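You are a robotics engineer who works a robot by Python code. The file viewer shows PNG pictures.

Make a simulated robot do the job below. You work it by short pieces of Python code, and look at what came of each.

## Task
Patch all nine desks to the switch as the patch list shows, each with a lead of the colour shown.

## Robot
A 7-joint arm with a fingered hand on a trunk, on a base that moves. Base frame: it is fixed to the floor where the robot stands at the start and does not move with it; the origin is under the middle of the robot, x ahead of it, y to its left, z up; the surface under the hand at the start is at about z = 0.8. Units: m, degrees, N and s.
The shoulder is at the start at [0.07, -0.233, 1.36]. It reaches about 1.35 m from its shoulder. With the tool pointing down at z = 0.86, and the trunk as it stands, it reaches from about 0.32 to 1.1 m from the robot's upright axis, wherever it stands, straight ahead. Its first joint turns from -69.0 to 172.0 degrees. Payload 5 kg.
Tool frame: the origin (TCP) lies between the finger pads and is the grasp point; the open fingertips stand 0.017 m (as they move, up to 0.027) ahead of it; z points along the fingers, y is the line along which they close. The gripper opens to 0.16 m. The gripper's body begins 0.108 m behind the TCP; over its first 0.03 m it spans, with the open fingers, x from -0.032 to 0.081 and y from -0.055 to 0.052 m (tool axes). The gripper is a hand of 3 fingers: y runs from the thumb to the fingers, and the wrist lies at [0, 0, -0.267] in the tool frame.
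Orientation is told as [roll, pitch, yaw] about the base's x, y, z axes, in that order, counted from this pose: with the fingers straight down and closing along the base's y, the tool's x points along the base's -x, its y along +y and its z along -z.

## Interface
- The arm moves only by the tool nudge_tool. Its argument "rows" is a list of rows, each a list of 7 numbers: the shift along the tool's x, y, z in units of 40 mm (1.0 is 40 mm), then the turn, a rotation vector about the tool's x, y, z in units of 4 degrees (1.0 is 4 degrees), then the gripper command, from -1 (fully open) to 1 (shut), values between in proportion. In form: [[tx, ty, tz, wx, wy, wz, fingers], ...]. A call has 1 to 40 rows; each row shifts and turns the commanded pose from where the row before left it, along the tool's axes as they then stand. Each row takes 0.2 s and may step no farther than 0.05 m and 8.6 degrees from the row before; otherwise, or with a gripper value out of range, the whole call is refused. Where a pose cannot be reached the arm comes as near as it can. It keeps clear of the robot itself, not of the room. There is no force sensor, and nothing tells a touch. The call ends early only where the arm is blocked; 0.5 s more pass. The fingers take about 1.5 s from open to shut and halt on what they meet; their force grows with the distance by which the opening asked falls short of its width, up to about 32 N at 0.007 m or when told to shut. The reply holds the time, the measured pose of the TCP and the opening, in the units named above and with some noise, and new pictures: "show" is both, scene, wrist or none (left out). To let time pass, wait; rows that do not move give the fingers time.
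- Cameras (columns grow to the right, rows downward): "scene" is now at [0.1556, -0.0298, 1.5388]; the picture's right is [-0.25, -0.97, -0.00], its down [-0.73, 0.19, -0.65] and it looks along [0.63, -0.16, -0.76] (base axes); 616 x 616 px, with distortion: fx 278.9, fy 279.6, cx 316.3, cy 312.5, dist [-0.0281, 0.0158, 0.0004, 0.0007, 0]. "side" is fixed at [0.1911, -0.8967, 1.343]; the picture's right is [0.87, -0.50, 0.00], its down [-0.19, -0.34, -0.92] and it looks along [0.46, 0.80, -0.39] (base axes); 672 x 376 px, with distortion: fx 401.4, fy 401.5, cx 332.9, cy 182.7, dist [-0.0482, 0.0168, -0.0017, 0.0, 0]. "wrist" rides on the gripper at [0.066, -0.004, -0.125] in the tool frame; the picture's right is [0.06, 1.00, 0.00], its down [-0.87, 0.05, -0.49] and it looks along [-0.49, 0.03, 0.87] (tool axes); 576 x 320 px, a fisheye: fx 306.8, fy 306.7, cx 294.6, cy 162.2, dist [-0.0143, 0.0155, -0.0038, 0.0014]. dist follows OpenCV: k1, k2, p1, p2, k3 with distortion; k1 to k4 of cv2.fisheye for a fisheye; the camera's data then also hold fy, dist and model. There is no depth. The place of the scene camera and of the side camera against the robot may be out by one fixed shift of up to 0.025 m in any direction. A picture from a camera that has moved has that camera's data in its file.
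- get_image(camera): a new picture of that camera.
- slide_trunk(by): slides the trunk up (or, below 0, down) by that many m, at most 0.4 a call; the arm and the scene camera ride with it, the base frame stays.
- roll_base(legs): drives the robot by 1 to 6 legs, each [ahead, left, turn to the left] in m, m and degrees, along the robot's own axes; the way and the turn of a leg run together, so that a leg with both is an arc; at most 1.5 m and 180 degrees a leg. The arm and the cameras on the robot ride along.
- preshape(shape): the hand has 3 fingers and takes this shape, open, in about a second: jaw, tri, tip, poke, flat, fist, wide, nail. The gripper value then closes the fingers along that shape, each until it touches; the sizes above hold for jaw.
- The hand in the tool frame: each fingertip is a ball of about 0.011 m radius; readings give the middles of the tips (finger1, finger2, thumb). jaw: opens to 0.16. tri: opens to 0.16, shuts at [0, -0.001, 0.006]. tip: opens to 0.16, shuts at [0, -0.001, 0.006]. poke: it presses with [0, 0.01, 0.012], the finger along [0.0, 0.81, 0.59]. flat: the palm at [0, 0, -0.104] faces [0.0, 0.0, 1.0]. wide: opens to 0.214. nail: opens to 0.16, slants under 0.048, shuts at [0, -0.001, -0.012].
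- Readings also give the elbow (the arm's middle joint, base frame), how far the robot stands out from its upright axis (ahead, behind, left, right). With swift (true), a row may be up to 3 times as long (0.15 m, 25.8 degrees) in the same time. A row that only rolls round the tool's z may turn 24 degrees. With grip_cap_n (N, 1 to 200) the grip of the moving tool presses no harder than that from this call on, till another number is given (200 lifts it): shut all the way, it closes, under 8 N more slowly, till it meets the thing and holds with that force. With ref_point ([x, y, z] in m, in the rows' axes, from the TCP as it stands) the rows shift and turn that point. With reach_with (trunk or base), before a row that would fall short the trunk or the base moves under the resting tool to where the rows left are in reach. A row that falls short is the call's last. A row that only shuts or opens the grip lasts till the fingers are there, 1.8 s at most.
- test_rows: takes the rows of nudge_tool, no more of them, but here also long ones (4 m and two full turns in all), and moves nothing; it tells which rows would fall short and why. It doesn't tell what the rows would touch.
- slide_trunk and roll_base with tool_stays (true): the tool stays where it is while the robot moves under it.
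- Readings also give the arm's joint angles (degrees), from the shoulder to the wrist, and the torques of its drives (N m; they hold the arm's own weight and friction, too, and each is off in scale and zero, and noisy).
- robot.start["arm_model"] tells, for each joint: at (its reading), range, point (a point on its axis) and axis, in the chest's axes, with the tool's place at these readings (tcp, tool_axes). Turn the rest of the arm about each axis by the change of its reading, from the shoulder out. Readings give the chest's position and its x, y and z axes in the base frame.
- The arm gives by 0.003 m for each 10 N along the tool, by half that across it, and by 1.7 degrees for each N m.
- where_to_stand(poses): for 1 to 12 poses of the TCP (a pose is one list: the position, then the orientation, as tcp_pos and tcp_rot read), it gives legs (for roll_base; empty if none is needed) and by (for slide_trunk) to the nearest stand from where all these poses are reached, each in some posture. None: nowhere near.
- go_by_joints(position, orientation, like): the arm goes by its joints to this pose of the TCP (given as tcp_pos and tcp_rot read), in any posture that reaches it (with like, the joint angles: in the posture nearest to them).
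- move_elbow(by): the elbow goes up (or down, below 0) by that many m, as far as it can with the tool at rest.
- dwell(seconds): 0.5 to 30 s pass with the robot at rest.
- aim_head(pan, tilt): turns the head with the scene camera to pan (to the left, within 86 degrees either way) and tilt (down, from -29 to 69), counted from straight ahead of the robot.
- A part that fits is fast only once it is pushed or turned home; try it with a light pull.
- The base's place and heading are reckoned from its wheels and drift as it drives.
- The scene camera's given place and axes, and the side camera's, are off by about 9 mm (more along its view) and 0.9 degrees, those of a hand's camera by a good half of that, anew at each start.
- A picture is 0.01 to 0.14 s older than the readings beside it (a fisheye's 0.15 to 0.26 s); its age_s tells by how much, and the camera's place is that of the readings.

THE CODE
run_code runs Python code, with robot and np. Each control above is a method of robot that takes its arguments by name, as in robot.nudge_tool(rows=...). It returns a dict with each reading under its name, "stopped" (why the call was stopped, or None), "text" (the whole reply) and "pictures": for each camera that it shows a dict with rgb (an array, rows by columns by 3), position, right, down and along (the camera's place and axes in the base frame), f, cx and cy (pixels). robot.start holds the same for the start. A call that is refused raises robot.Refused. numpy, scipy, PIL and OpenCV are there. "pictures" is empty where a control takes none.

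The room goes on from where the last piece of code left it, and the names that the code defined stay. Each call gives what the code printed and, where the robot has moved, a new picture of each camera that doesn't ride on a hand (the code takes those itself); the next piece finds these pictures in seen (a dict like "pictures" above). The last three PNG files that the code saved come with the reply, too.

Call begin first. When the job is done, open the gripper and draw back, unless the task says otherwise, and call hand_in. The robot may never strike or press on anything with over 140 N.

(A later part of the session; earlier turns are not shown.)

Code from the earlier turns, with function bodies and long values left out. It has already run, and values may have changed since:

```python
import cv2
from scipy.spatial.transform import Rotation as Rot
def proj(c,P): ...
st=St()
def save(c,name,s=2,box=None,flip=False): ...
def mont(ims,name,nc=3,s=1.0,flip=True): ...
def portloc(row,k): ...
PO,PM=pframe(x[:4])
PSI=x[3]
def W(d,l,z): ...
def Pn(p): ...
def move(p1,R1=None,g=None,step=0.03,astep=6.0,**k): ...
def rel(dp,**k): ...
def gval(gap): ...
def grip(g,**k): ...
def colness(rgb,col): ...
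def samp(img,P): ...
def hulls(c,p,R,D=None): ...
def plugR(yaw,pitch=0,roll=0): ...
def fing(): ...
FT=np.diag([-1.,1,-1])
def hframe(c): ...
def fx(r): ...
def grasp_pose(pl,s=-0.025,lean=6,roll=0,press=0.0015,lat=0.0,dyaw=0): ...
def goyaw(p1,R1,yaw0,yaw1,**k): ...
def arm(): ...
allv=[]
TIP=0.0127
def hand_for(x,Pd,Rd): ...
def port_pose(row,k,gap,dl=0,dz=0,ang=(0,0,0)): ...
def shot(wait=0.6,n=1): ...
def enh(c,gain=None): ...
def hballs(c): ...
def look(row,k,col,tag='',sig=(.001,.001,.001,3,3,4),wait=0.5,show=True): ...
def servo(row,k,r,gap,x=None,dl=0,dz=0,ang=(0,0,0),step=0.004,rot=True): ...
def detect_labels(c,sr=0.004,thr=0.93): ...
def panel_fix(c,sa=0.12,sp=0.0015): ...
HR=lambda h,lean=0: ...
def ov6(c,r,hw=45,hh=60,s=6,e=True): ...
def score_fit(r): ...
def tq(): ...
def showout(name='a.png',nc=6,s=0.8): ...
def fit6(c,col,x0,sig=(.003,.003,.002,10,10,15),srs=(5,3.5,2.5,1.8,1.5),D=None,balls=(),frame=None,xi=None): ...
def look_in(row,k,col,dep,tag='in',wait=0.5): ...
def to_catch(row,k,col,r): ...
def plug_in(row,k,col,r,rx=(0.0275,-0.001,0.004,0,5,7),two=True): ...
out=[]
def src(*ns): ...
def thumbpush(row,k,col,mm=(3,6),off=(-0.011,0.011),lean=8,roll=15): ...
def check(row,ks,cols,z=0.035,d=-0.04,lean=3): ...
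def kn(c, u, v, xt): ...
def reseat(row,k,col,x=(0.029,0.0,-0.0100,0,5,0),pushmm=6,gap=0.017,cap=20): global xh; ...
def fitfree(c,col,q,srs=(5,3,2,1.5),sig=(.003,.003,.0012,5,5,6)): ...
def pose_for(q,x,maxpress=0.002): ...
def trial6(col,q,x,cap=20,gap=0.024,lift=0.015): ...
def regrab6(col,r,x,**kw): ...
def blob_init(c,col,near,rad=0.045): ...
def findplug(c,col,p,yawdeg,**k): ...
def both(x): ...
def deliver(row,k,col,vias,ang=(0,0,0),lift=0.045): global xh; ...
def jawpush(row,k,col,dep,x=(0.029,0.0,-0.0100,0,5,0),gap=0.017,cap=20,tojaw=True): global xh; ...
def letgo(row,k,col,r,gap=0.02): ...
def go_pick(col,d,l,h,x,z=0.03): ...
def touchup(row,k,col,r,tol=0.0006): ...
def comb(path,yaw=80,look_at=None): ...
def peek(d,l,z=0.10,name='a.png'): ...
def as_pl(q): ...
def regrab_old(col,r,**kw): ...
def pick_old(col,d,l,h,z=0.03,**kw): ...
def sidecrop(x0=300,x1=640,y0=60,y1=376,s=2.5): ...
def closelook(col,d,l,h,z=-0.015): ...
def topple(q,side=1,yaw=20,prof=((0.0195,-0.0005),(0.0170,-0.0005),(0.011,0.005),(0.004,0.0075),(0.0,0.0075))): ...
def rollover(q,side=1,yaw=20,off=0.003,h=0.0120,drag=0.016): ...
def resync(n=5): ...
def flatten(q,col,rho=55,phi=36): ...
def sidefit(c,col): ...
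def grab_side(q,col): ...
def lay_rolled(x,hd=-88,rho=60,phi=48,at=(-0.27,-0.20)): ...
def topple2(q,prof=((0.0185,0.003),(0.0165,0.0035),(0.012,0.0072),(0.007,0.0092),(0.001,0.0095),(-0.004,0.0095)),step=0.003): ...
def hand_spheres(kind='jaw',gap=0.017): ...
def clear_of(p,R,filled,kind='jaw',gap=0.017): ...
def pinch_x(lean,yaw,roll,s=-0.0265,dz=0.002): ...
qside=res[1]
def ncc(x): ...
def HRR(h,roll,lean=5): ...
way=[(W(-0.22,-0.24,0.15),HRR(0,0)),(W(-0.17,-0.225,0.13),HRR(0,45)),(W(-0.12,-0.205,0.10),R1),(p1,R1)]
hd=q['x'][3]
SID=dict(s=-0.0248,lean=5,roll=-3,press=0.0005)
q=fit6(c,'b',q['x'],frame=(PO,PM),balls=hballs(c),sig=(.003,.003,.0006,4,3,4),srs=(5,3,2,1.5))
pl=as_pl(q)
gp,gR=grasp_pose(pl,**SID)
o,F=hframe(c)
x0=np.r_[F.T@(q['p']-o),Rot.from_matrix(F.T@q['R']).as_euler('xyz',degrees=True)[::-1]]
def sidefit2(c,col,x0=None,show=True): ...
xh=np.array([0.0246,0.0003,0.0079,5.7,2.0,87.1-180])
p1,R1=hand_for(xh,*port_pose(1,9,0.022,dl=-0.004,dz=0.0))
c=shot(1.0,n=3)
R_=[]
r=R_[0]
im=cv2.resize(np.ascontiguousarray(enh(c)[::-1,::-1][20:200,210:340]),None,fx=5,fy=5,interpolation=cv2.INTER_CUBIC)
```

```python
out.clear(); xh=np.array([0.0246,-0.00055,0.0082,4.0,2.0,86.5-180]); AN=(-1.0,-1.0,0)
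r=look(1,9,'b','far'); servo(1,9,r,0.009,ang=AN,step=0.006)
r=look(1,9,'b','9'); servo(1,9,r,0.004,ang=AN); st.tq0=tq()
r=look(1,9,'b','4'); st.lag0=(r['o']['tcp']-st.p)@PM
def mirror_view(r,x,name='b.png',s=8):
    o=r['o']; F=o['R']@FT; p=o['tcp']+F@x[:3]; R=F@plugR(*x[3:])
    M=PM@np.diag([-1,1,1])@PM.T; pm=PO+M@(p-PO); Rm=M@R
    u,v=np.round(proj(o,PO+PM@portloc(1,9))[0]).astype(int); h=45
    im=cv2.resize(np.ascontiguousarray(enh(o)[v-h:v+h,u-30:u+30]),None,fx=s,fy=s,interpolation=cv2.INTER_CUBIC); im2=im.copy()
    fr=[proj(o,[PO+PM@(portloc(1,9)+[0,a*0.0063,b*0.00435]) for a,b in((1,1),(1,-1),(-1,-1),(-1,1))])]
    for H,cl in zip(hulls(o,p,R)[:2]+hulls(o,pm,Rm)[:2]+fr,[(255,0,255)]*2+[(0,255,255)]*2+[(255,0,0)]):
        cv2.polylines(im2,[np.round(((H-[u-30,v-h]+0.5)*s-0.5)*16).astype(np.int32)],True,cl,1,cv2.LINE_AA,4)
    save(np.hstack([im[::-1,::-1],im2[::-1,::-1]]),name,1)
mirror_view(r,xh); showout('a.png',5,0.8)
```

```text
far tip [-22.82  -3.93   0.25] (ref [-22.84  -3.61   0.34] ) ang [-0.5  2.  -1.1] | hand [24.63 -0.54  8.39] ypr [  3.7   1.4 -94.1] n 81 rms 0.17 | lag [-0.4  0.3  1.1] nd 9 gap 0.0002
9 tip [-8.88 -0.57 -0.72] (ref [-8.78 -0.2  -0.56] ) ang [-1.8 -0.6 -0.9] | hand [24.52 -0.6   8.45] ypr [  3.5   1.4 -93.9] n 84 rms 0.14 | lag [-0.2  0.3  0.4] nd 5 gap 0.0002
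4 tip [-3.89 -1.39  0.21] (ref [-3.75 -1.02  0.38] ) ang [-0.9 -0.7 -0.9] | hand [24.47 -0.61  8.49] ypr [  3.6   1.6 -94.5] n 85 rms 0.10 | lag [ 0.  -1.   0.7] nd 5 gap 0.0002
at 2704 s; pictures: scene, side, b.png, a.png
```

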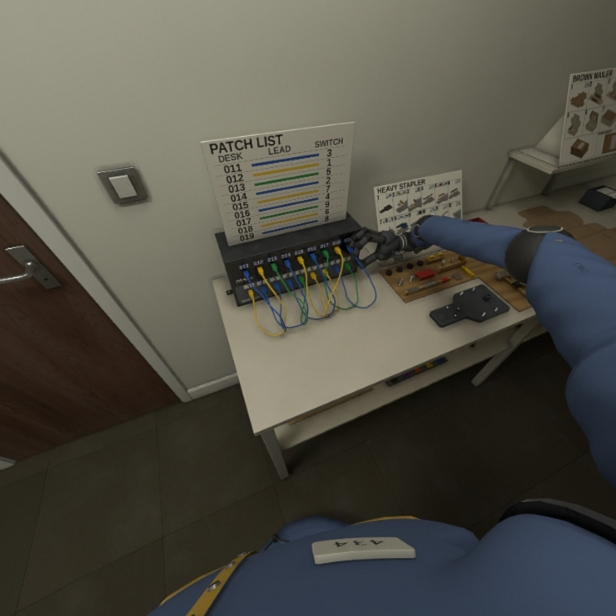

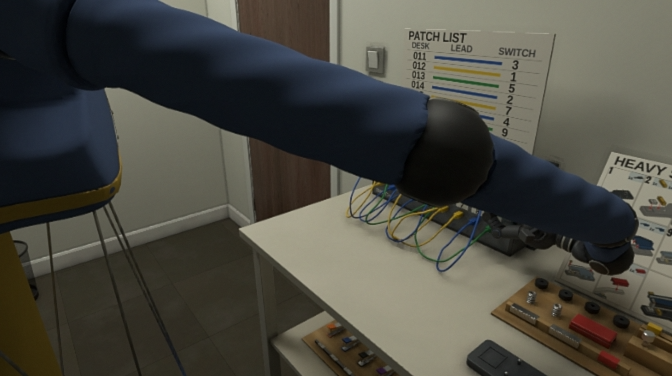

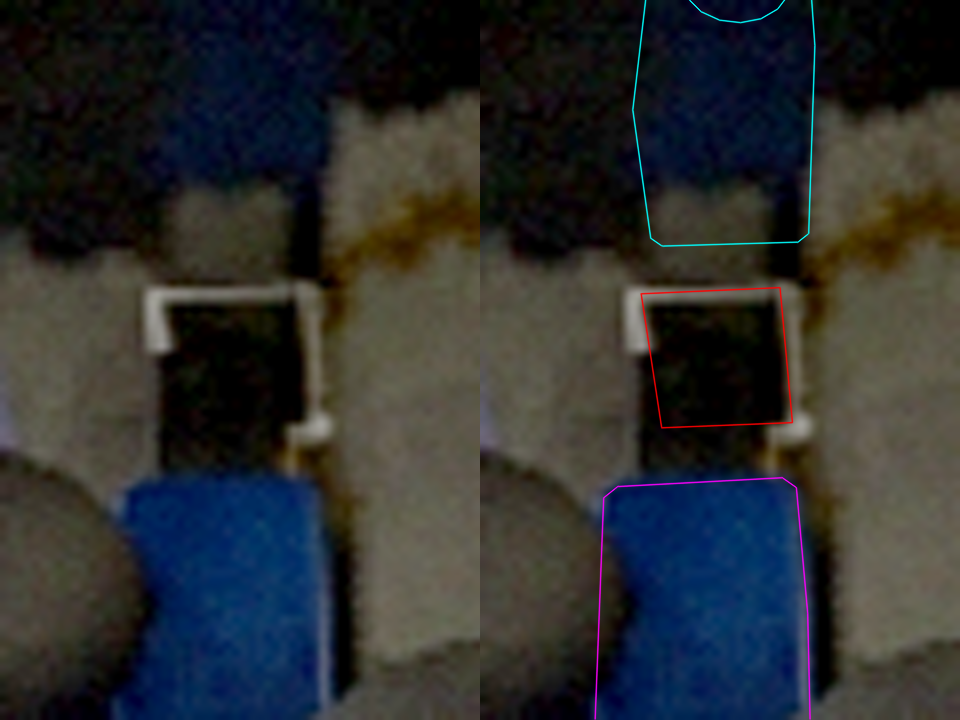

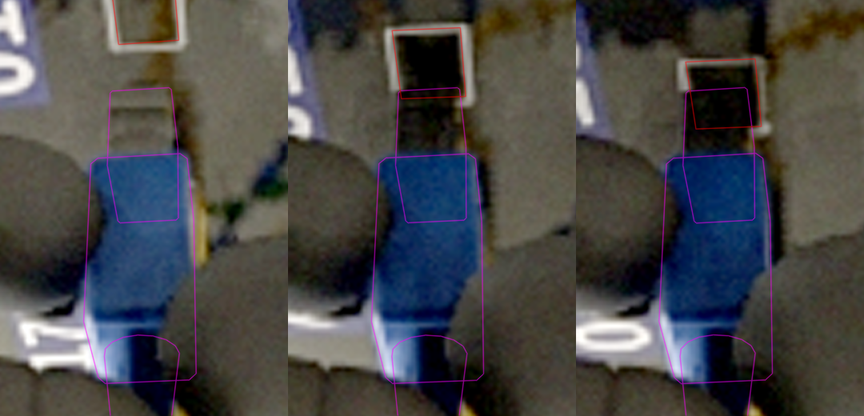

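```python
M_=PM@np.diag([-1,1,1])@PM.T
def edge_profile(o,x,col='b',tag=''):
    F=o['R']@FT; p=o['tcp']+F@x[:3]; R=F@plugR(*x[3:])
    cn=colness(o['rgb'],col); rows=[]
    cam=o['position']; side=np.sign((cam-p)@R[:,1]); s=np.arange(-0.010,0.016,0.001)
    for mir in (0,1):
        prof=[]
        for si in s:
            P=np.array([p+R@[si,side*0.0068,zz] for zz in np.linspace(-0.0025,0.0025,5)])
            if mir: P=PO+(P-PO)@M_
            prof.append(samp(cn,proj(o,P)).mean())
        print(tag,'mirror' if mir else 'direct',np.round(prof).astype(int).tolist())
print('s = -10..15 mm')
for c_,t in ((allv[-3],'far'),(allv[-2],'9'),(allv[-1],'4')):
    o=panel_fix(c_); edge_profile(o,xh,tag=t)
o=panel_fix(st.c); edge_profile(o,xh,tag='avg')
ims=[]
for c_ in (st.c,allv[-2],allv[-1]):
    o=panel_fix(c_); F=o['R']@FT; p=o['tcp']+F@xh[:3]; R=F@plugR(*xh[3:]); u,v=np.round(proj(o,PO+PM@portloc(1,9))[0]).astype(int); h=55; s=7
    raw=o['f32'][v-h:v+h,u-25:u+25]; im=cv2.resize(np.clip(255*(raw/110.)**0.7,0,255).astype(np.uint8),None,fx=s,fy=s,interpolation=cv2.INTER_CUBIC)
    for mir,cl in((0,(255,0,255)),(1,(0,255,255))):
        for sx,w,hh in ((0,0.0068,0.0056),(0,0.0057,0.0037),(TIP,0.0057,0.0037)):
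            P=np.array([p+R@[sx,a*w,b*hh] for a,b in((1,1),(1,-1),(-1,-1),(-1,1))])
            if mir: P=PO+(P-PO)@M_
            cv2.polylines(im,[np.round(((proj(o,P)-[u-25,v-h]+0.5)*s-0.5)*16).astype(np.int32)],True,cl,1,cv2.LINE_AA,4)
    ims.append(np.ascontiguousarray(im[::-1,::-1]))
mont(ims,'b.png',3,1.2,flip=False)
```

```text
s = -10..15 mm
far direct [22, 22, 21, 22, 23, 23, 23, 24, 23, 19, 6, -1, -2, -1, -1, -1, -2, -2, -2, -2, -2, -4, -4, -5, -4, -4]
far mirror [6, 6, 6, 6, 6, 7, 7, 7, 6, 6, 6, 6, 6, 7, 7, 7, 6, 6, 5, 4, 3, 2, 2, 1, 1, 1]
9 direct [18, 18, 19, 19, 19, 19, 20, 20, 20, 16, 6, 0, 0, 0, 0, 0, 0, -1, -1, -1, -1, 0, 0, 0, 0, -1]
9 mirror [5, 5, 5, 5, 5, 5, 5, 5, 5, 5, 5, 6, 6, 5, 5, 5, 5, 5, 4, 2, 1, 0, -1, -1, -1, -1]
4 direct [18, 18, 18, 19, 19, 19, 19, 18, 18, 15, 6, 0, 0, 0, 0, 0, 0, 0, 0, 0, 0, -1, -1, -2, -1, 0]
4 mirror [4, 4, 5, 5, 5, 5, 6, 5, 5, 5, 6, 6, 6, 6, 6, 5, 5, 4, 2, 0, 0, -1, -1, -1, -2, -2]
avg direct [22, 22, 22, 22, 23, 23, 23, 23, 23, 18, 6, -1, -2, -2, -1, -1, -2, -2, -1, -1, -2, -3, -5, -5, -5, -4]
avg mirror [6, 6, 7, 6, 6, 6, 6, 6, 6, 6, 6, 6, 6, 6, 6, 6, 6, 6, 5, 4, 3, 2, 1, 1, 1, 1]
at 2704 s; pictures: b.png
```

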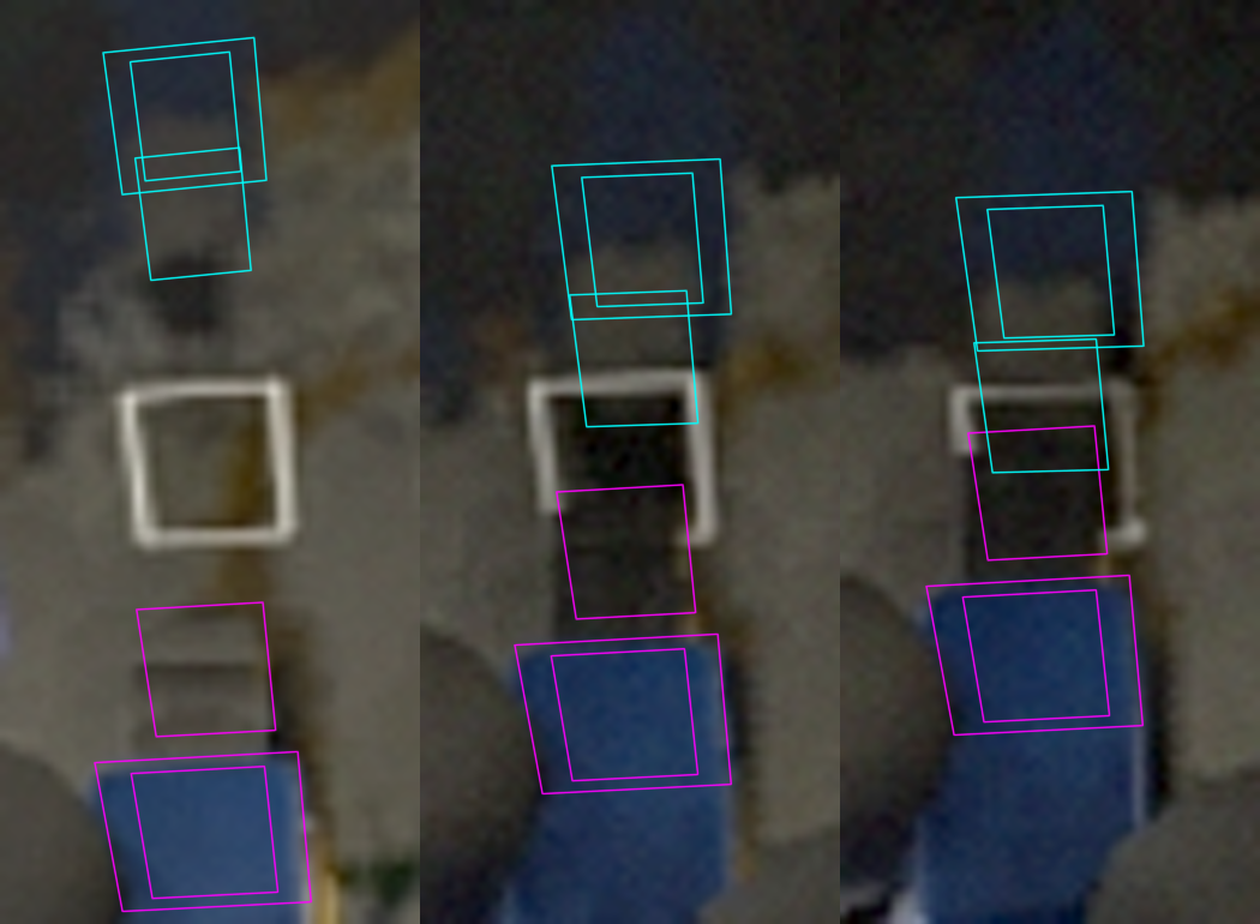

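```python
cand=[(i,c_) for i,c_ in enumerate(allv) if c_['t']>2265 and c_['t']<2290]
print([(i,round(c_['t'],1),np.round(Pn(c_['tcp'])[0]*1000,1)) for i,c_ in cand])
xb=np.array([0.0232,-0.0031,0.0046,-6.9,1.7,-4.2]); ims=[]
for i,c_ in cand[1:5]:
    o=panel_fix(c_); F=o['R']@FT; p=o['tcp']+F@xb[:3]; R=F@plugR(*xb[3:]); u,v=np.round(proj(o,PO+PM@portloc(0,8))[0]).astype(int); h=55; s=7
    cn=colness(o['rgb'],'b')
    prof=[samp(cn,proj(o,PO+(np.array([p+R@[si,yy,0.0056] for yy in np.linspace(-0.003,0.003,5)])-PO)@M_)).mean() for si in np.arange(-0.010,0.016,0.001)]
    print(i,np.round(prof).astype(int).tolist())
    raw=o['f32'][v-h:v+h,u-25:u+25]; im=cv2.resize(np.clip(255*(raw/130.)**0.7,0,255).astype(np.uint8),None,fx=s,fy=s,interpolation=cv2.INTER_CUBIC)
    for mir,cl in((0,(255,0,255)),(1,(0,255,255))):
        for sx,w,hh in ((0,0.0068,0.0056),(TIP,0.0057,0.0037)):
            P=np.array([p+R@[sx,a*w,b*hh] for a,b in((1,1),(1,-1),(-1,-1),(-1,1))])
            if mir: P=PO+(P-PO)@M_
            cv2.polylines(im,[np.round(((proj(o,P)-[u-25,v-h]+0.5)*s-0.5)*16).astype(np.int32)],True,cl,1,cv2.LINE_AA,4)
    ims.append(np.ascontiguousarray(im[::-1,::-1]))
mont(ims,'b.png',4,1.1,flip=False)
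```

```text
[(399, 2272.6, np.float64(-90.4)), (400, 2274.7, np.float64(-57.8)), (401, 2276.2, np.float64(-43.7)), (402, 2277.3, np.float64(-39.4)), (403, 2278.5, np.float64(-35.9)), (404, 2279.6, np.float64(-35.0)), (405, 2280.6, np.float64(-32.3)), (406, 2281.5, np.float64(-31.9)), (407, 2282.4, np.float64(-30.1)), (408, 2283.4, np.float64(-29.3)), (409, 2285.6, np.float64(-29.3)), (410, 2287.5, np.float64(-33.6)), (411, 2288.5, np.float64(-32.9))]
400 [9, 9, 8, 8, 8, 8, 8, 8, 7, 6, 5, 5, 6, 4, 1, 1, 1, -1, -2, -3, -3, -3, -3, -3, -3, -3]
401 [-2, -2, -2, -2, -2, -2, -1, -1, 0, 0, -1, -1, -2, -2, -2, -3, -3, -3, -2, -1, -2, 0, 1, 1, 1, 1]
402 [0, 1, 0, 0, 0, 0, 0, 0, 0, 1, 1, 0, -1, -3, -4, -3, -2, -2, -2, -1, 0, 0, -1, 0, 0, 0]
403 [1, 1, 1, 1, 1, 2, 2, 2, 2, 1, 0, -1, -1, -1, -2, -1, -1, -2, -1, -1, -1, -1, -1, -1, -1, -1]
at 2704 s; pictures: b.png
```

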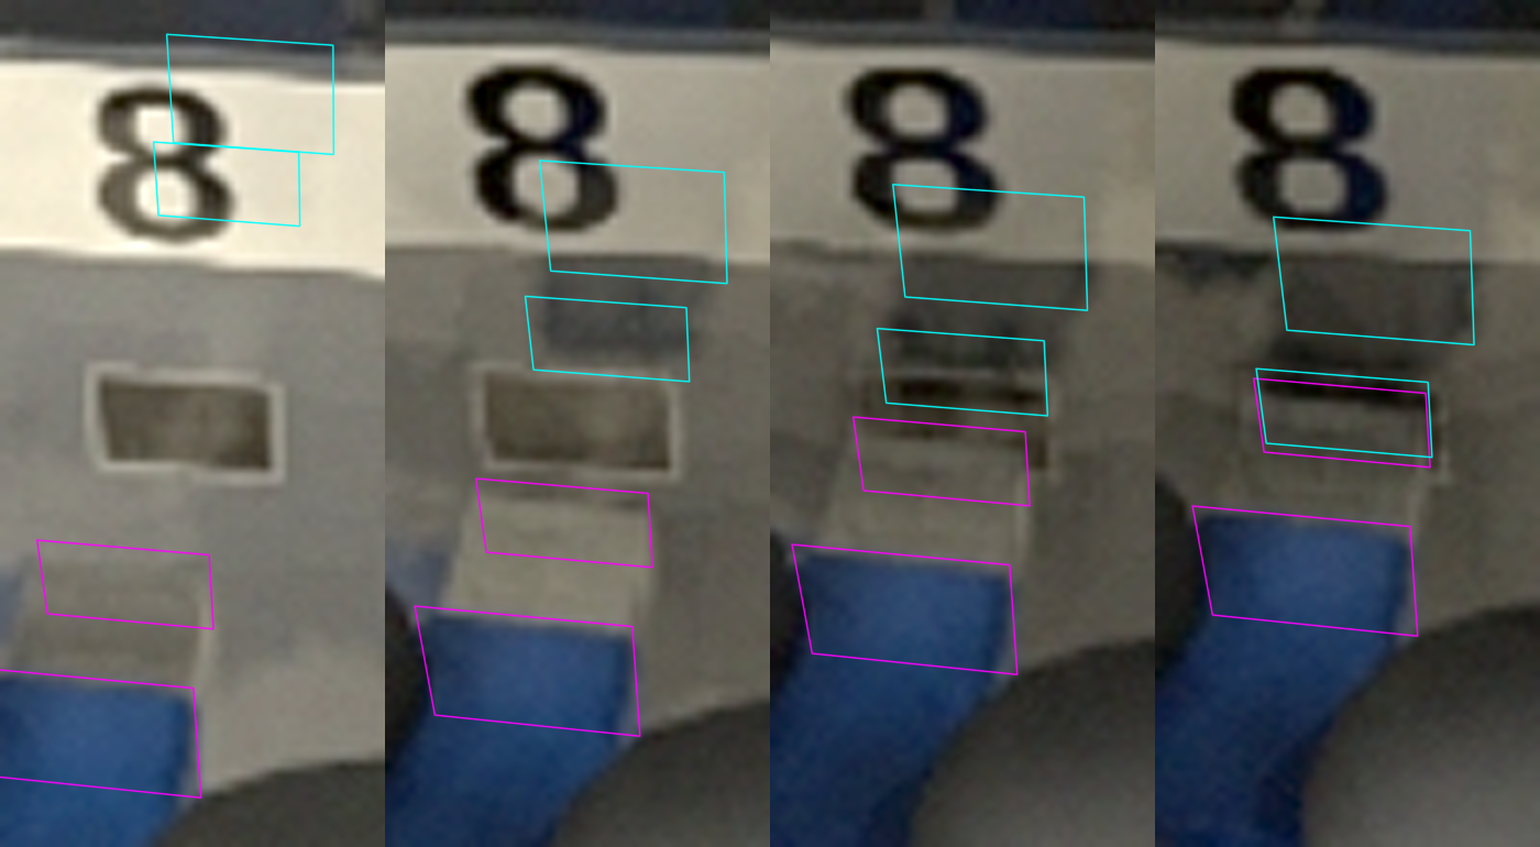

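```python
out.clear()
r=look(1,9,'b','4'); e=0.5*(r['tip']+r['tip0']); rel((0,-0.9*e[1],-0.9*e[2]),free=False)
r=look(1,9,'b','4'); st.tq0=tq(); st.lag0=(r['o']['tcp']-st.p)@PM
def feel(n,step=0.0012,lim=0.6):
    global r
    for i in range(n):
        e=0.5*(r['tip']+r['tip0']); d=np.array([step,0,0.])
        if e[0]<0.0: d[1:]=-0.6*np.clip(e[1:],-0.0008,0.0008)
        rel(d,free=False); r=look(1,9,'b','step'); dt=tq()-st.tq0
        print('      extra lag',np.round(-((r['o']['tcp']-st.p)@PM-st.lag0)*1000,1),'dtq',np.round(dt,2))
        if abs(dt[5])>lim: break
feel(6)
showout('a.png',5,0.8)
```

```text
4 tip [-3.97 -1.48  0.19] (ref [-3.77 -1.08  0.36] ) ang [-0.8 -0.8 -1. ] | hand [24.42 -0.62  8.55] ypr [  3.6   1.7 -94.7] n 84 rms 0.13 | lag [-0.  -1.1  0.7] nd 5 gap 0.0002
4 tip [-4.61 -0.01  0.05] (ref [-4.4   0.34  0.23] ) ang [-0.8 -0.8 -1. ] | hand [24.41 -0.63  8.52] ypr [  3.6   1.8 -94.6] n 84 rms 0.12 | lag [-0.6 -0.8  0.8] nd 5 gap 0.0002
step tip [-3.81 -0.34  0.15] (ref [-3.69  0.06  0.32] ) ang [-1.  -0.7 -0.9] | hand [24.49 -0.61  8.47] ypr [  3.6   1.4 -94.6] n 83 rms 0.13 | lag [-1.1 -1.1  1. ] nd 5 gap 0.0002
      extra lag [ 0.5  0.2 -0.2] dtq [-0.53 -0.4   0.46 -0.55  0.08 -0.18  0.  ]
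step tip [-3.67  0.1   0.  ] (ref [-3.41  0.02  0.1 ] ) ang [-0.3 -0.7 -0.9] | hand [24.33 -0.57  8.19] ypr [  3.6   2.3 -94.6] n 81 rms 0.13 | lag [-2.  -1.1  0.9] nd 5 gap 0.0002
      extra lag [ 1.4  0.3 -0.1] dtq [ 2.66 -2.3   1.48 -1.08  0.4  -1.04  0.  ]
at 2708 s; pictures: scene, side, a.png
```

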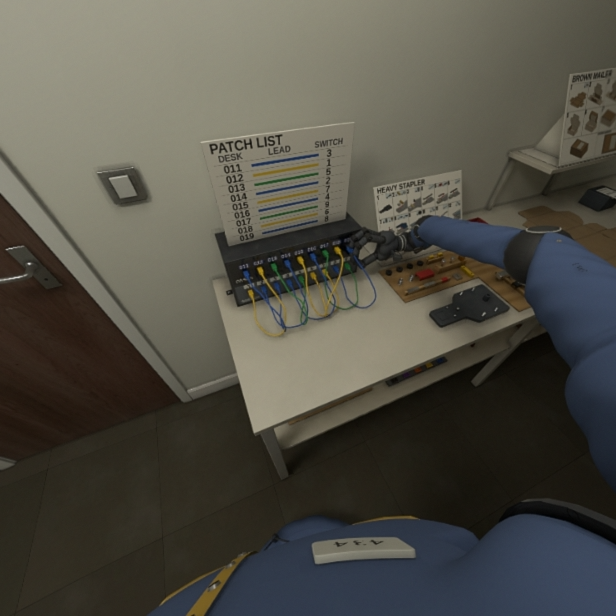

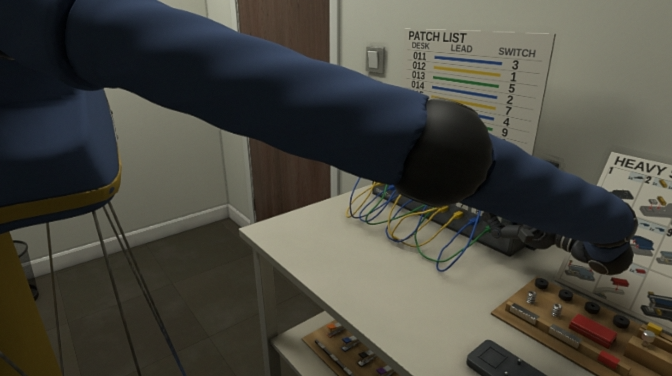

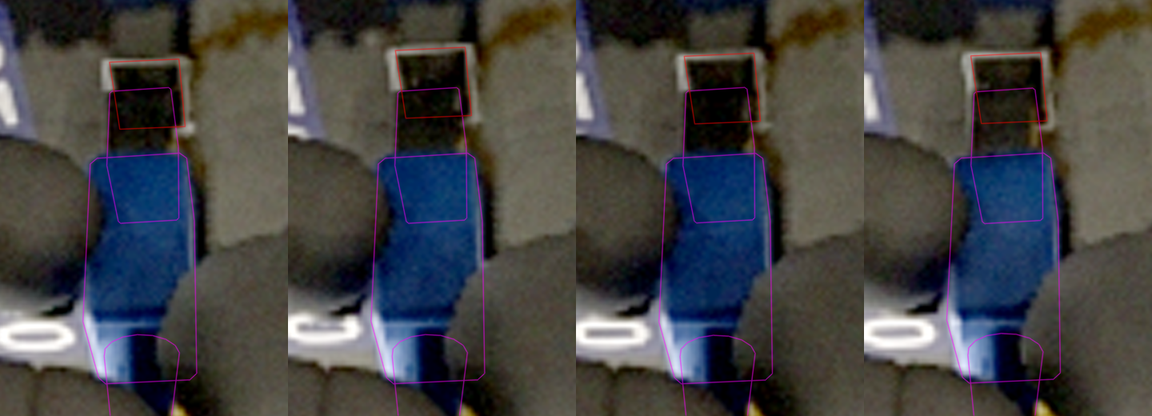

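```python
o=r['o']; tipw=r['p']+r['R']@[TIP,0,0]; ray=tipw-o['position']; ray/=np.linalg.norm(ray); rp=ray@PM
sft=-Pn(tipw)[0]/rp[0]; print('ray',np.round(rp,2),'shift',sft*1000,'true tip',np.round((Pn(tipw+ray*sft)-portloc(1,9))*1000,1))
print('fix e',np.round(o['e'][:3]@PM*1000,1),np.round(np.degrees(o['e'][3:]@PM),2))
rel((-0.0045,0,0),free=False,step=0.003)
out.clear(); r=look(1,9,'b','back'); print(np.round(tq()-st.tq0,2))
c=shot(0.5,n=3)
for sp in (0.0015,0.01):
    o2=panel_fix(c,sp=sp,sa=0.12 if sp<0.005 else 0.5); print(sp,o2['nd'],np.round(o2['e'][:3]@PM*1000,1),np.round(np.degrees(o2['e'][3:]@PM),2),o2['rms'])
print([np.round(a*1000).astype(int).tolist() for a,b in detect_labels(c)])
mirror_view(r,xh)
```

```text
ray [0.68 0.73 0.08] shift 5.378644195467199 true tip [-0.   4.   0.4]
fix e [-0.1  0.2  1.5] [-0.08  0.    0.02]
back tip [-5.92 -0.19 -0.33] (ref [-5.99  0.11 -0.12] ) ang [-1.3 -0.7 -0.8] | hand [24.68 -0.64  8.36] ypr [  3.6   1.3 -94.4] n 83 rms 0.14 | lag [-0.1 -1.   0.7] nd 5 gap 0.0002
[-1.05  0.52  0.14  0.02 -0.11  0.02  0.02]
0.0015 5 [ 0.5 -0.4  0.7] [0.06 0.12 0.03] 0.06705682747936949
0.01 5 [ 0.6 -0.3  0.8] [0.04 0.24 0.01] 0.0337575952945893
[[0, -62, 31], [0, -62, 17], [0, -200, 31], [0, -184, 109], [0, -193, 109]]
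at 2709 s; pictures: scene, side, b.png
```

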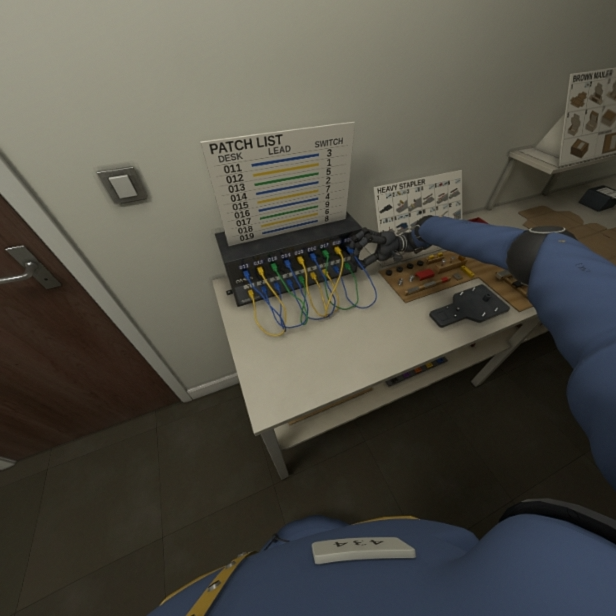

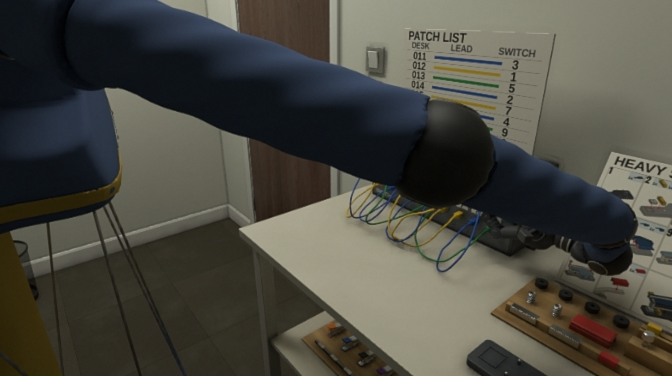

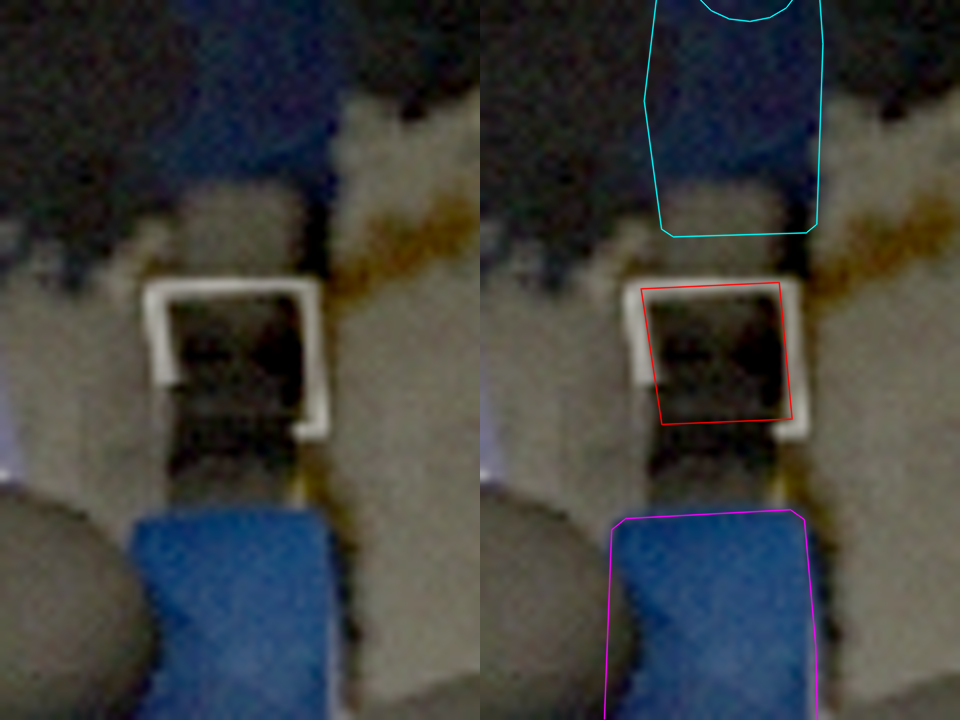

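```python
out.clear()
F=r['o']['R']@FT; xh=np.r_[np.array([0.0245,-0.00062,0.0084])+F.T@(ray*sft),3.6,1.6,-94.5]; print(np.round(xh*[1e3,1e3,1e3,1,1,1],1))
def look2(tag):
    r=look(1,9,'b',tag,sig=(.001,.001,.001,2,2,2)); o=r['o']; cam=Pn(o['position'])-portloc(1,9)
    a=r['tip']-cam; r['tip']=cam+a/np.linalg.norm(a)*np.linalg.norm(r['tip0']-cam); print('      tip at fixed range',np.round(r['tip']*1000,2)); return r
r=look2('new')
for i in range(2):
    e=0.5*(r['tip']+r['tip0']); rel((-0.0025-e[0],-0.9*e[1],-0.9*e[2]),free=False); r=look2('centre')
st.tq0=tq(); st.lag0=(r['o']['tcp']-st.p)@PM
def feel(n,step=0.0012,lim=0.6):
    global r
    for i in range(n):
        e=0.5*(r['tip']+r['tip0']); d=np.array([step,0,0.])
        if e[0]<0.0: d[1:]=-0.6*np.clip(e[1:],-0.0008,0.0008)
        rel(d,free=False); r=look2('step'); dt=tq()-st.tq0
        print('      extra lag',np.round(-((r['o']['tcp']-st.p)@PM-st.lag0)*1000,1),'dtq',np.round(dt,2))
        if abs(dt[5])>lim: break
feel(6)
out[:]=out[-10:]; showout('a.png',5,0.8)
```

```text
[ 28.   -0.3   4.3   3.6   1.6 -94.5]
new tip [-3.2   2.77 -0.25] (ref [-2.54  3.82  0.22] ) ang [-2.9  0.3 -1.3] | hand [27.37 -0.48  4.98] ypr [  2.6  -0.4 -94.9] n 82 rms 0.21 | lag [-0.2 -0.9  0.7] nd 5 gap 0.0002
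      tip at fixed range [-2.34  3.67 -0.16]
centre tip [-3.66 -0.2  -0.35] (ref [-2.95  0.88  0.2 ] ) ang [-2.8  0.5 -1.5] | hand [27.34 -0.53  5.02] ypr [  2.5  -0.4 -95.2] n 82 rms 0.22 | lag [-0.6 -0.6  0.7] nd 5 gap 0.0002
      tip at fixed range [-2.76  0.75 -0.25]
  (no panel fix)
centre tip [-1.09 -1.86 -1.01] (ref [-0.41 -0.73 -0.45] ) ang [-3.1  0.3 -1.7] | hand [27.36 -0.54  5.04] ypr [  2.5  -0.5 -95.2] n 82 rms 0.20 | lag [ 1.6 -1.3 -0. ] nd 0 gap 0.0002
      tip at fixed range [-0.18 -0.9  -0.91]
step tip [-1.38 -1.35 -0.27] (ref [-0.71 -0.12  0.12] ) ang [-3.1  0.2 -2. ] | hand [27.37 -0.43  5.12] ypr [  2.9  -0.6 -95.7] n 80 rms 0.15 | lag [ 0.1 -1.3  0.3] nd 5 gap 0.0002
      tip at fixed range [-0.43 -0.35 -0.15]
      extra lag [ 1.5 -0.  -0.3] dtq [0.32 0.04 0.04 0.42 0.03 0.05 0.  ]
step tip [-0.5  -1.21  0.55] (ref [ 0.09 -0.29  1.02] ) ang [-2.8  0.4 -1.5] | hand [27.44 -0.47  4.86] ypr [  2.6  -0.3 -95.3] n 81 rms 0.16 | lag [-0.3 -1.6  1.2] nd 5 gap 0.0002
      tip at fixed range [ 0.26 -0.41  0.64]
      extra lag [ 1.9  0.3 -1.2] dtq [ 0.33  0.59 -0.11  0.55  0.    0.02  0.06]
step tip [ 0.86 -0.57 -0.63] (ref [1.12 0.4  0.94] ) ang [-2.   1.9 -2. ] | hand [27.81 -1.2   5.12] ypr [  1.    0.4 -95.7] n 75 rms 0.22 | lag [-0.5 -0.9  1. ] nd 4 gap 0.0002
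      tip at fixed range [ 1.55  0.15 -0.55]
      extra lag [ 2.1 -0.4 -1.1] dtq [ 0.88  0.97  0.32  0.03  0.13 -0.09 -0.08]
step tip [ 2.43 -0.78 -0.56] (ref [2.66 0.38 0.82] ) ang [-2.4  1.8 -1.5] | hand [27.85 -1.04  5.21] ypr [  1.2   0.  -95.2] n 76 rms 0.26 | lag [-0.1 -0.9  1. ] nd 4 gap 0.0002
      tip at fixed range [ 3.19  0.01 -0.48]
      extra lag [ 1.7 -0.4 -1. ] dtq [ 2.28 -0.39  0.86 -0.17  0.25 -0.32 -0.01]
step tip [ 2.41 -0.78 -0.62] (ref [ 2.71 -0.11  0.92] ) ang [-1.7  2.1 -1.2] | hand [27.76 -1.16  4.88] ypr [  0.9   0.6 -95. ] n 74 rms 0.25 | lag [-1.3 -1.5  1. ] nd 4 gap 0.0002
      tip at fixed range [ 2.97 -0.19 -0.56]
      extra lag [ 2.9  0.2 -1.1] dtq [ 3.05 -1.08  1.12 -0.84  0.34 -0.46 -0.04]
step tip [ 4.56 -0.75 -0.38] (ref [4.84 0.26 0.96] ) ang [-2.2  1.8 -1. ] | hand [27.79 -1.02  5.11] ypr [  1.2   0.2 -94.7] n 75 rms 0.27 | lag [-0.3 -1.   1.1] nd 5 gap 0.0002
      tip at fixed range [ 5.26 -0.01 -0.31]
      extra lag [ 2.  -0.3 -1.1] dtq [ 3.11 -0.26  0.86  0.05  0.23 -0.31  0.01]
at 2718 s; pictures: scene, side, a.png
```

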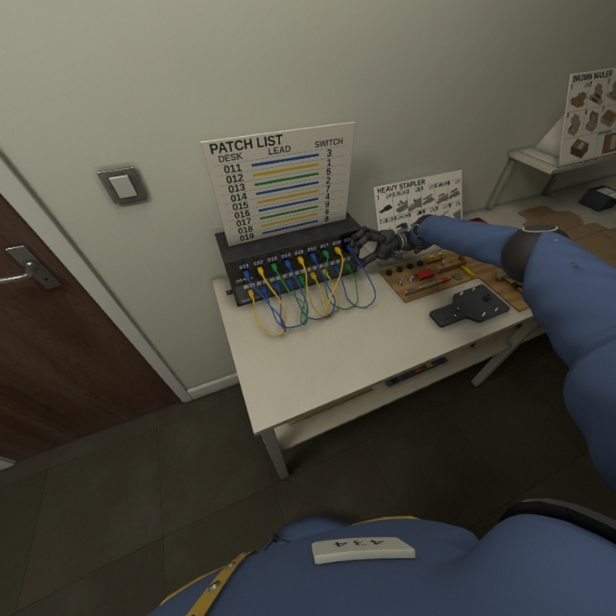

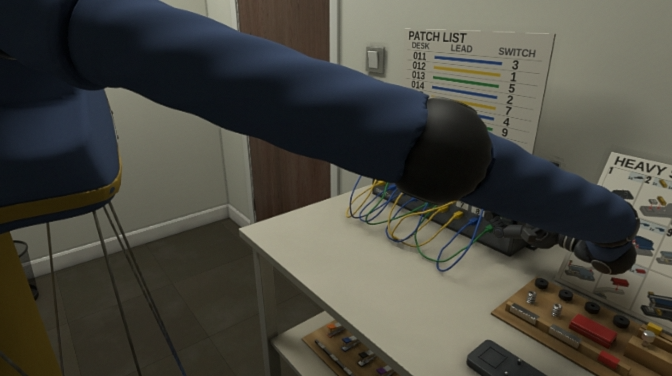

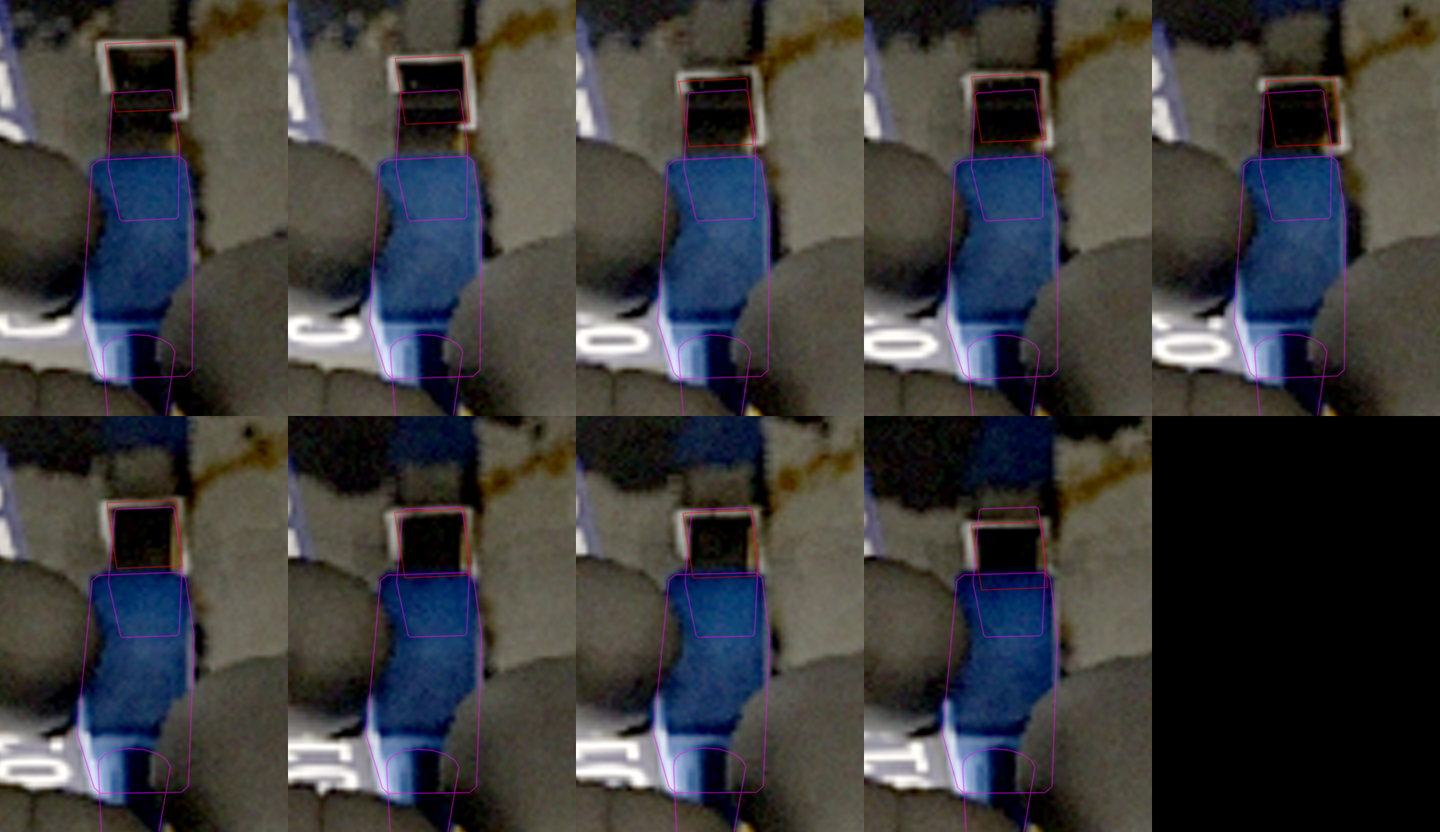

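```python
out.clear(); xh=np.array([0.028,-0.001,0.0045,1.2,0.5,-95.]); st.lag0=np.array([0.0,-0.0012,0.001])
rel((0,0,-0.0005),free=False)
for i in range(7):
    rel((0.0015,0,0),free=False); r=look_in(1,9,'b',None); dt=tq()-st.tq0
    print('      extra lag',np.round(-((r['o']['tcp']-st.p)@PM-st.lag0)*1000,1),'dtq',np.round(dt,2))
    if abs(dt[5])>2.4 or r['x'][0]<0.0245: break
showout('a.png',5,0.8)
```

```text
in depth 2.1 (by hand 5.8) ang [ 0.   0.1 -1.3] | hand [ 24.3  -1.4   5.    2.8   2.4 -95.1] n 38 edge -0.1 | lag [-0.8 -1.1  1.7] gap 0.0002
      extra lag [ 0.8 -0.1 -0.7] dtq [ 3.58 -0.67  1.21 -0.46  0.27 -0.53 -0.02]
at 2719 s; pictures: scene, side, a.png
```

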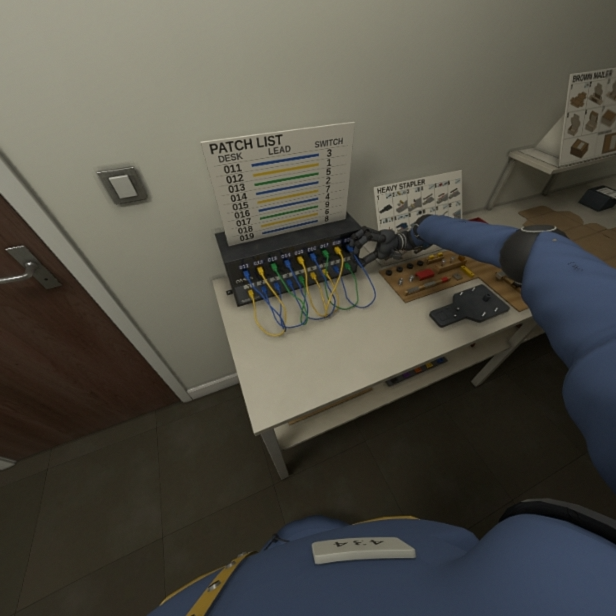

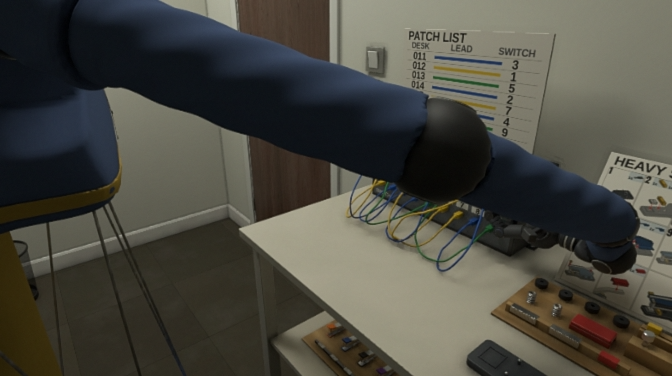

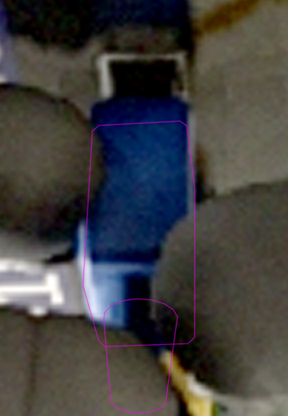

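```python
out.clear()
for i in range(7):
    rel((0.0015,0,0),free=False); r=look2('push'); dt=tq()-st.tq0
    print('      extra lag',np.round(-((r['o']['tcp']-st.p)@PM-st.lag0)*1000,1),'dtq',np.round(dt,2))
    if abs(dt[5])>2.6 or r['x'][0]<0.0255: break
showout('a.png',5,0.8)
```

```text
push tip [ 5.74 -0.61 -0.44] (ref [ 6.09 -1.07 -0.32] ) ang [-0.8  1.9 -1.4] | hand [27.63 -1.11  4.3 ] ypr [  0.9   1.6 -95.2] n 69 rms 0.26 | lag [-2.1 -2.   1.5] nd 3 gap 0.0002
      tip at fixed range [ 5.68 -0.67 -0.45]
      extra lag [ 2.1  0.8 -0.5] dtq [ 5.36 -1.76  1.44 -1.06  0.47 -0.88  0.01]
push tip [ 7.86  0.21 -0.94] (ref [ 8.02 -0.27 -1.25] ) ang [-1.5  1.5  0.7] | hand [27.8  -0.77  4.15] ypr [  1.4   1.1 -93.1] n 67 rms 0.21 | lag [-1.6 -1.1  0.6] nd 3 gap 0.0002
      tip at fixed range [ 7.68  0.02 -0.96]
      extra lag [ 1.6 -0.1  0.4] dtq [ 5.79 -3.13  2.1  -1.    0.53 -1.57  0.01]
  (no panel fix)
push tip [10.12 -0.28 -1.91] (ref [10.17 -0.56 -2.12] ) ang [-2.   1.7  1. ] | hand [27.92 -0.8   4.24] ypr [  1.2   0.6 -92.7] n 63 rms 0.17 | lag [-1.  -1.3 -0.3] nd 0 gap 0.0002
      tip at fixed range [10.   -0.41 -1.92]
      extra lag [1.  0.1 1.3] dtq [ 5.07 -2.78  0.86 -0.67  0.39 -1.35  0.02]
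  (no panel fix)
push tip [12.21  0.34 -1.5 ] (ref [12.33  0.23 -1.62] ) ang [-2.2  1.8  0.6] | hand [27.87 -0.87  4.39] ypr [  1.1   0.5 -93.1] n 51 rms 0.19 | lag [-0.3 -0.5  0.2] nd 0 gap 0.0002
      tip at fixed range [12.21  0.34 -1.5 ]
      extra lag [ 0.3 -0.7  0.8] dtq [ 4.53 -3.31  0.89 -0.6   0.47 -1.25  0.  ]
  (no panel fix)
push tip [12.25 -0.36 -1.77] (ref [12.31 -0.54 -2.02] ) ang [-2.3  1.6  0.9] | hand [27.93 -0.77  4.3 ] ypr [  1.3   0.5 -92.8] n 57 rms 0.13 | lag [-1.8 -1.2 -0.2] nd 0 gap 0.0002
      tip at fixed range [12.17 -0.44 -1.78]
      extra lag [ 1.8 -0.   1.2] dtq [ 5.69 -4.25  1.31 -0.14  0.49 -1.51  0.05]
  (no panel fix)
push tip [14.21  0.1  -2.46] (ref [14.32 -0.06 -2.69] ) ang [-2.5  1.5  1.1] | hand [27.87 -0.79  4.29] ypr [  1.2   0.3 -92.7] n 54 rms 0.18 | lag [-1.3 -0.7 -1. ] nd 0 gap 0.0002
      tip at fixed range [14.17  0.06 -2.46]
      extra lag [ 1.3 -0.5  2. ] dtq [ 7.44 -5.2   1.92 -1.25  0.62 -2.01  0.1 ]
  (no panel fix)
push tip [14.22 -0.35 -2.6 ] (ref [14.49 -0.26 -2.79] ) ang [-3.6  1.6  1.1] | hand [27.72 -0.81  4.33] ypr [  1.2  -0.7 -92.7] n 52 rms 0.17 | lag [-2.6 -0.8 -1.1] nd 0 gap 0.0002
      tip at fixed range [14.38 -0.18 -2.58]
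      extra lag [ 2.6 -0.4  2.1] dtq [ 9.78 -5.39  2.56 -2.32  0.9  -2.91  0.12]
at 2726 s; pictures: scene, side, a.png
```

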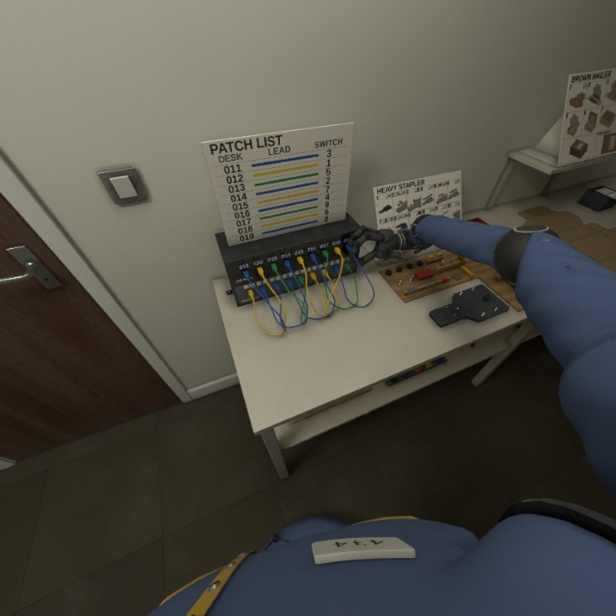

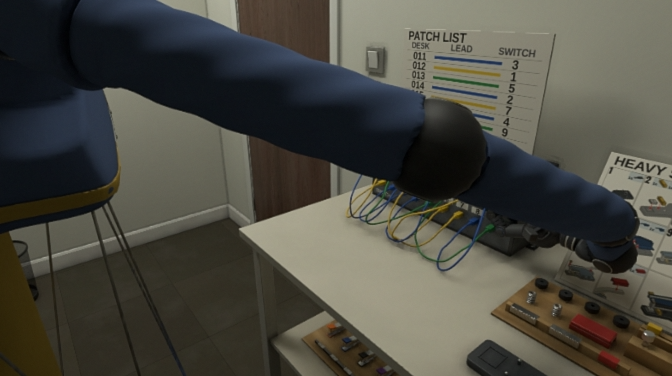

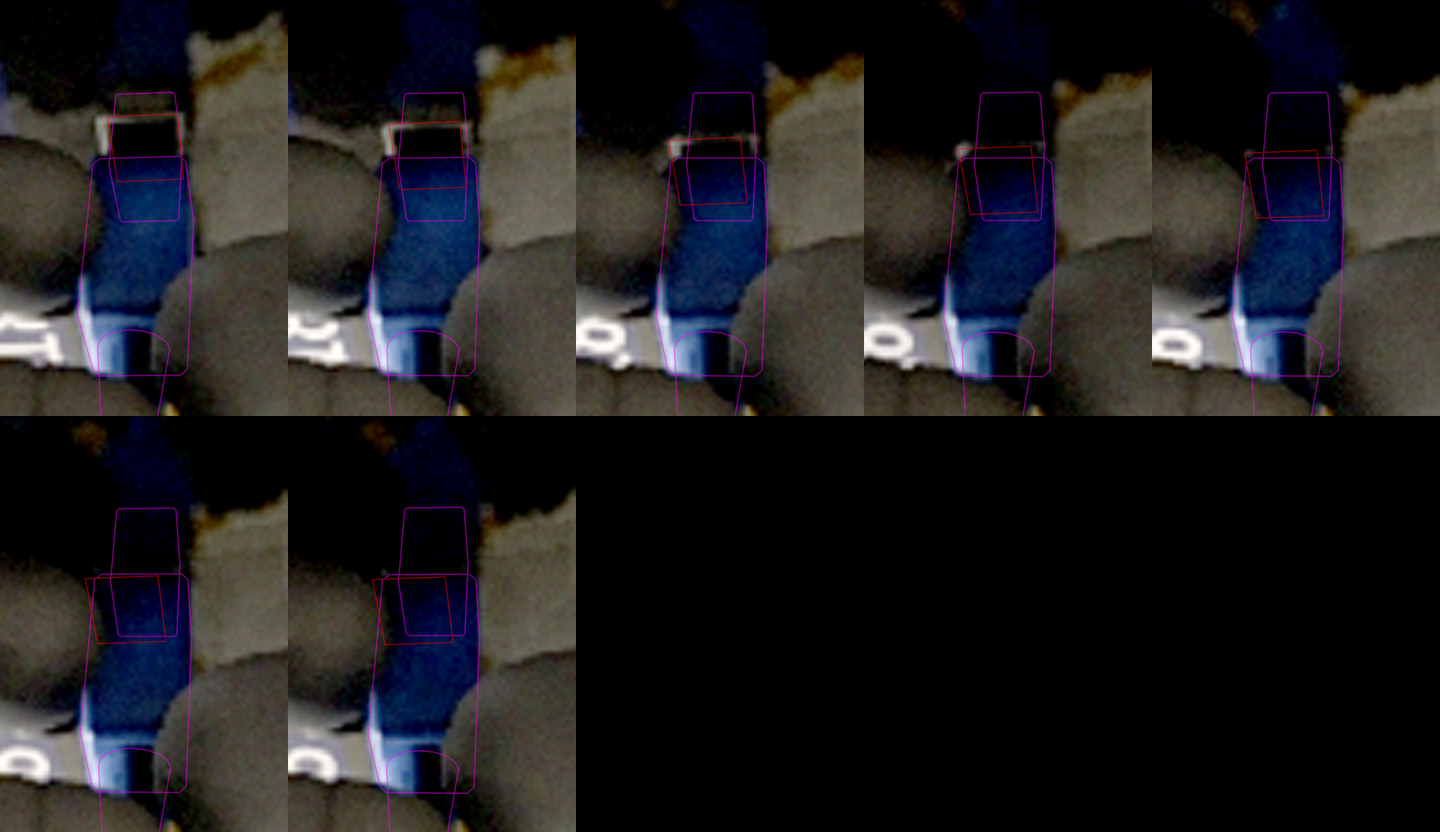

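```python
out.clear()
rel((-0.0025,0,0.001),free=False,step=0.002); grip(gval(0.022),free=False); c=shot(); print(np.round(tq()-st.tq0,2)); fing()
rel((-0.003,-0.012,0),step=0.004); rel((-0.008,-0.025,0),step=0.008); c2=shot(); rel((-0.04,-0.02,0.01),step=0.012)
mont([np.ascontiguousarray(enh(x)[::-1,::-1]) for x in (c,c2)],'b.png',2,1.5,flip=False)
move(W(-0.12,-0.25,0.15),HRR(0,45),step=0.02,astep=5); move(W(-0.12,-0.22,0.18),HR(0,5),step=0.02,astep=5); st.head=0; arm()
```

```text
[ 8.65 -2.04  1.84 -1.18  0.29 -0.43  0.27]
[ 0.4  0.2 -1.4] 0.0232 [[15.2, 22.1, -12.4], [-14.7, 22.7, -12.4], [0.4, -23.1, -13.0]]
q [115.7, 47.0, -125.8, 96.9, -67.8, 11.6, 38.5] elbow(panel) [-0.534 -0.387  0.66 ] tcp(panel) [-0.1195 -0.2202  0.1808] rpy [-0.2, -5.0, 9.1]
at 2738 s; pictures: scene, side, b.png
```

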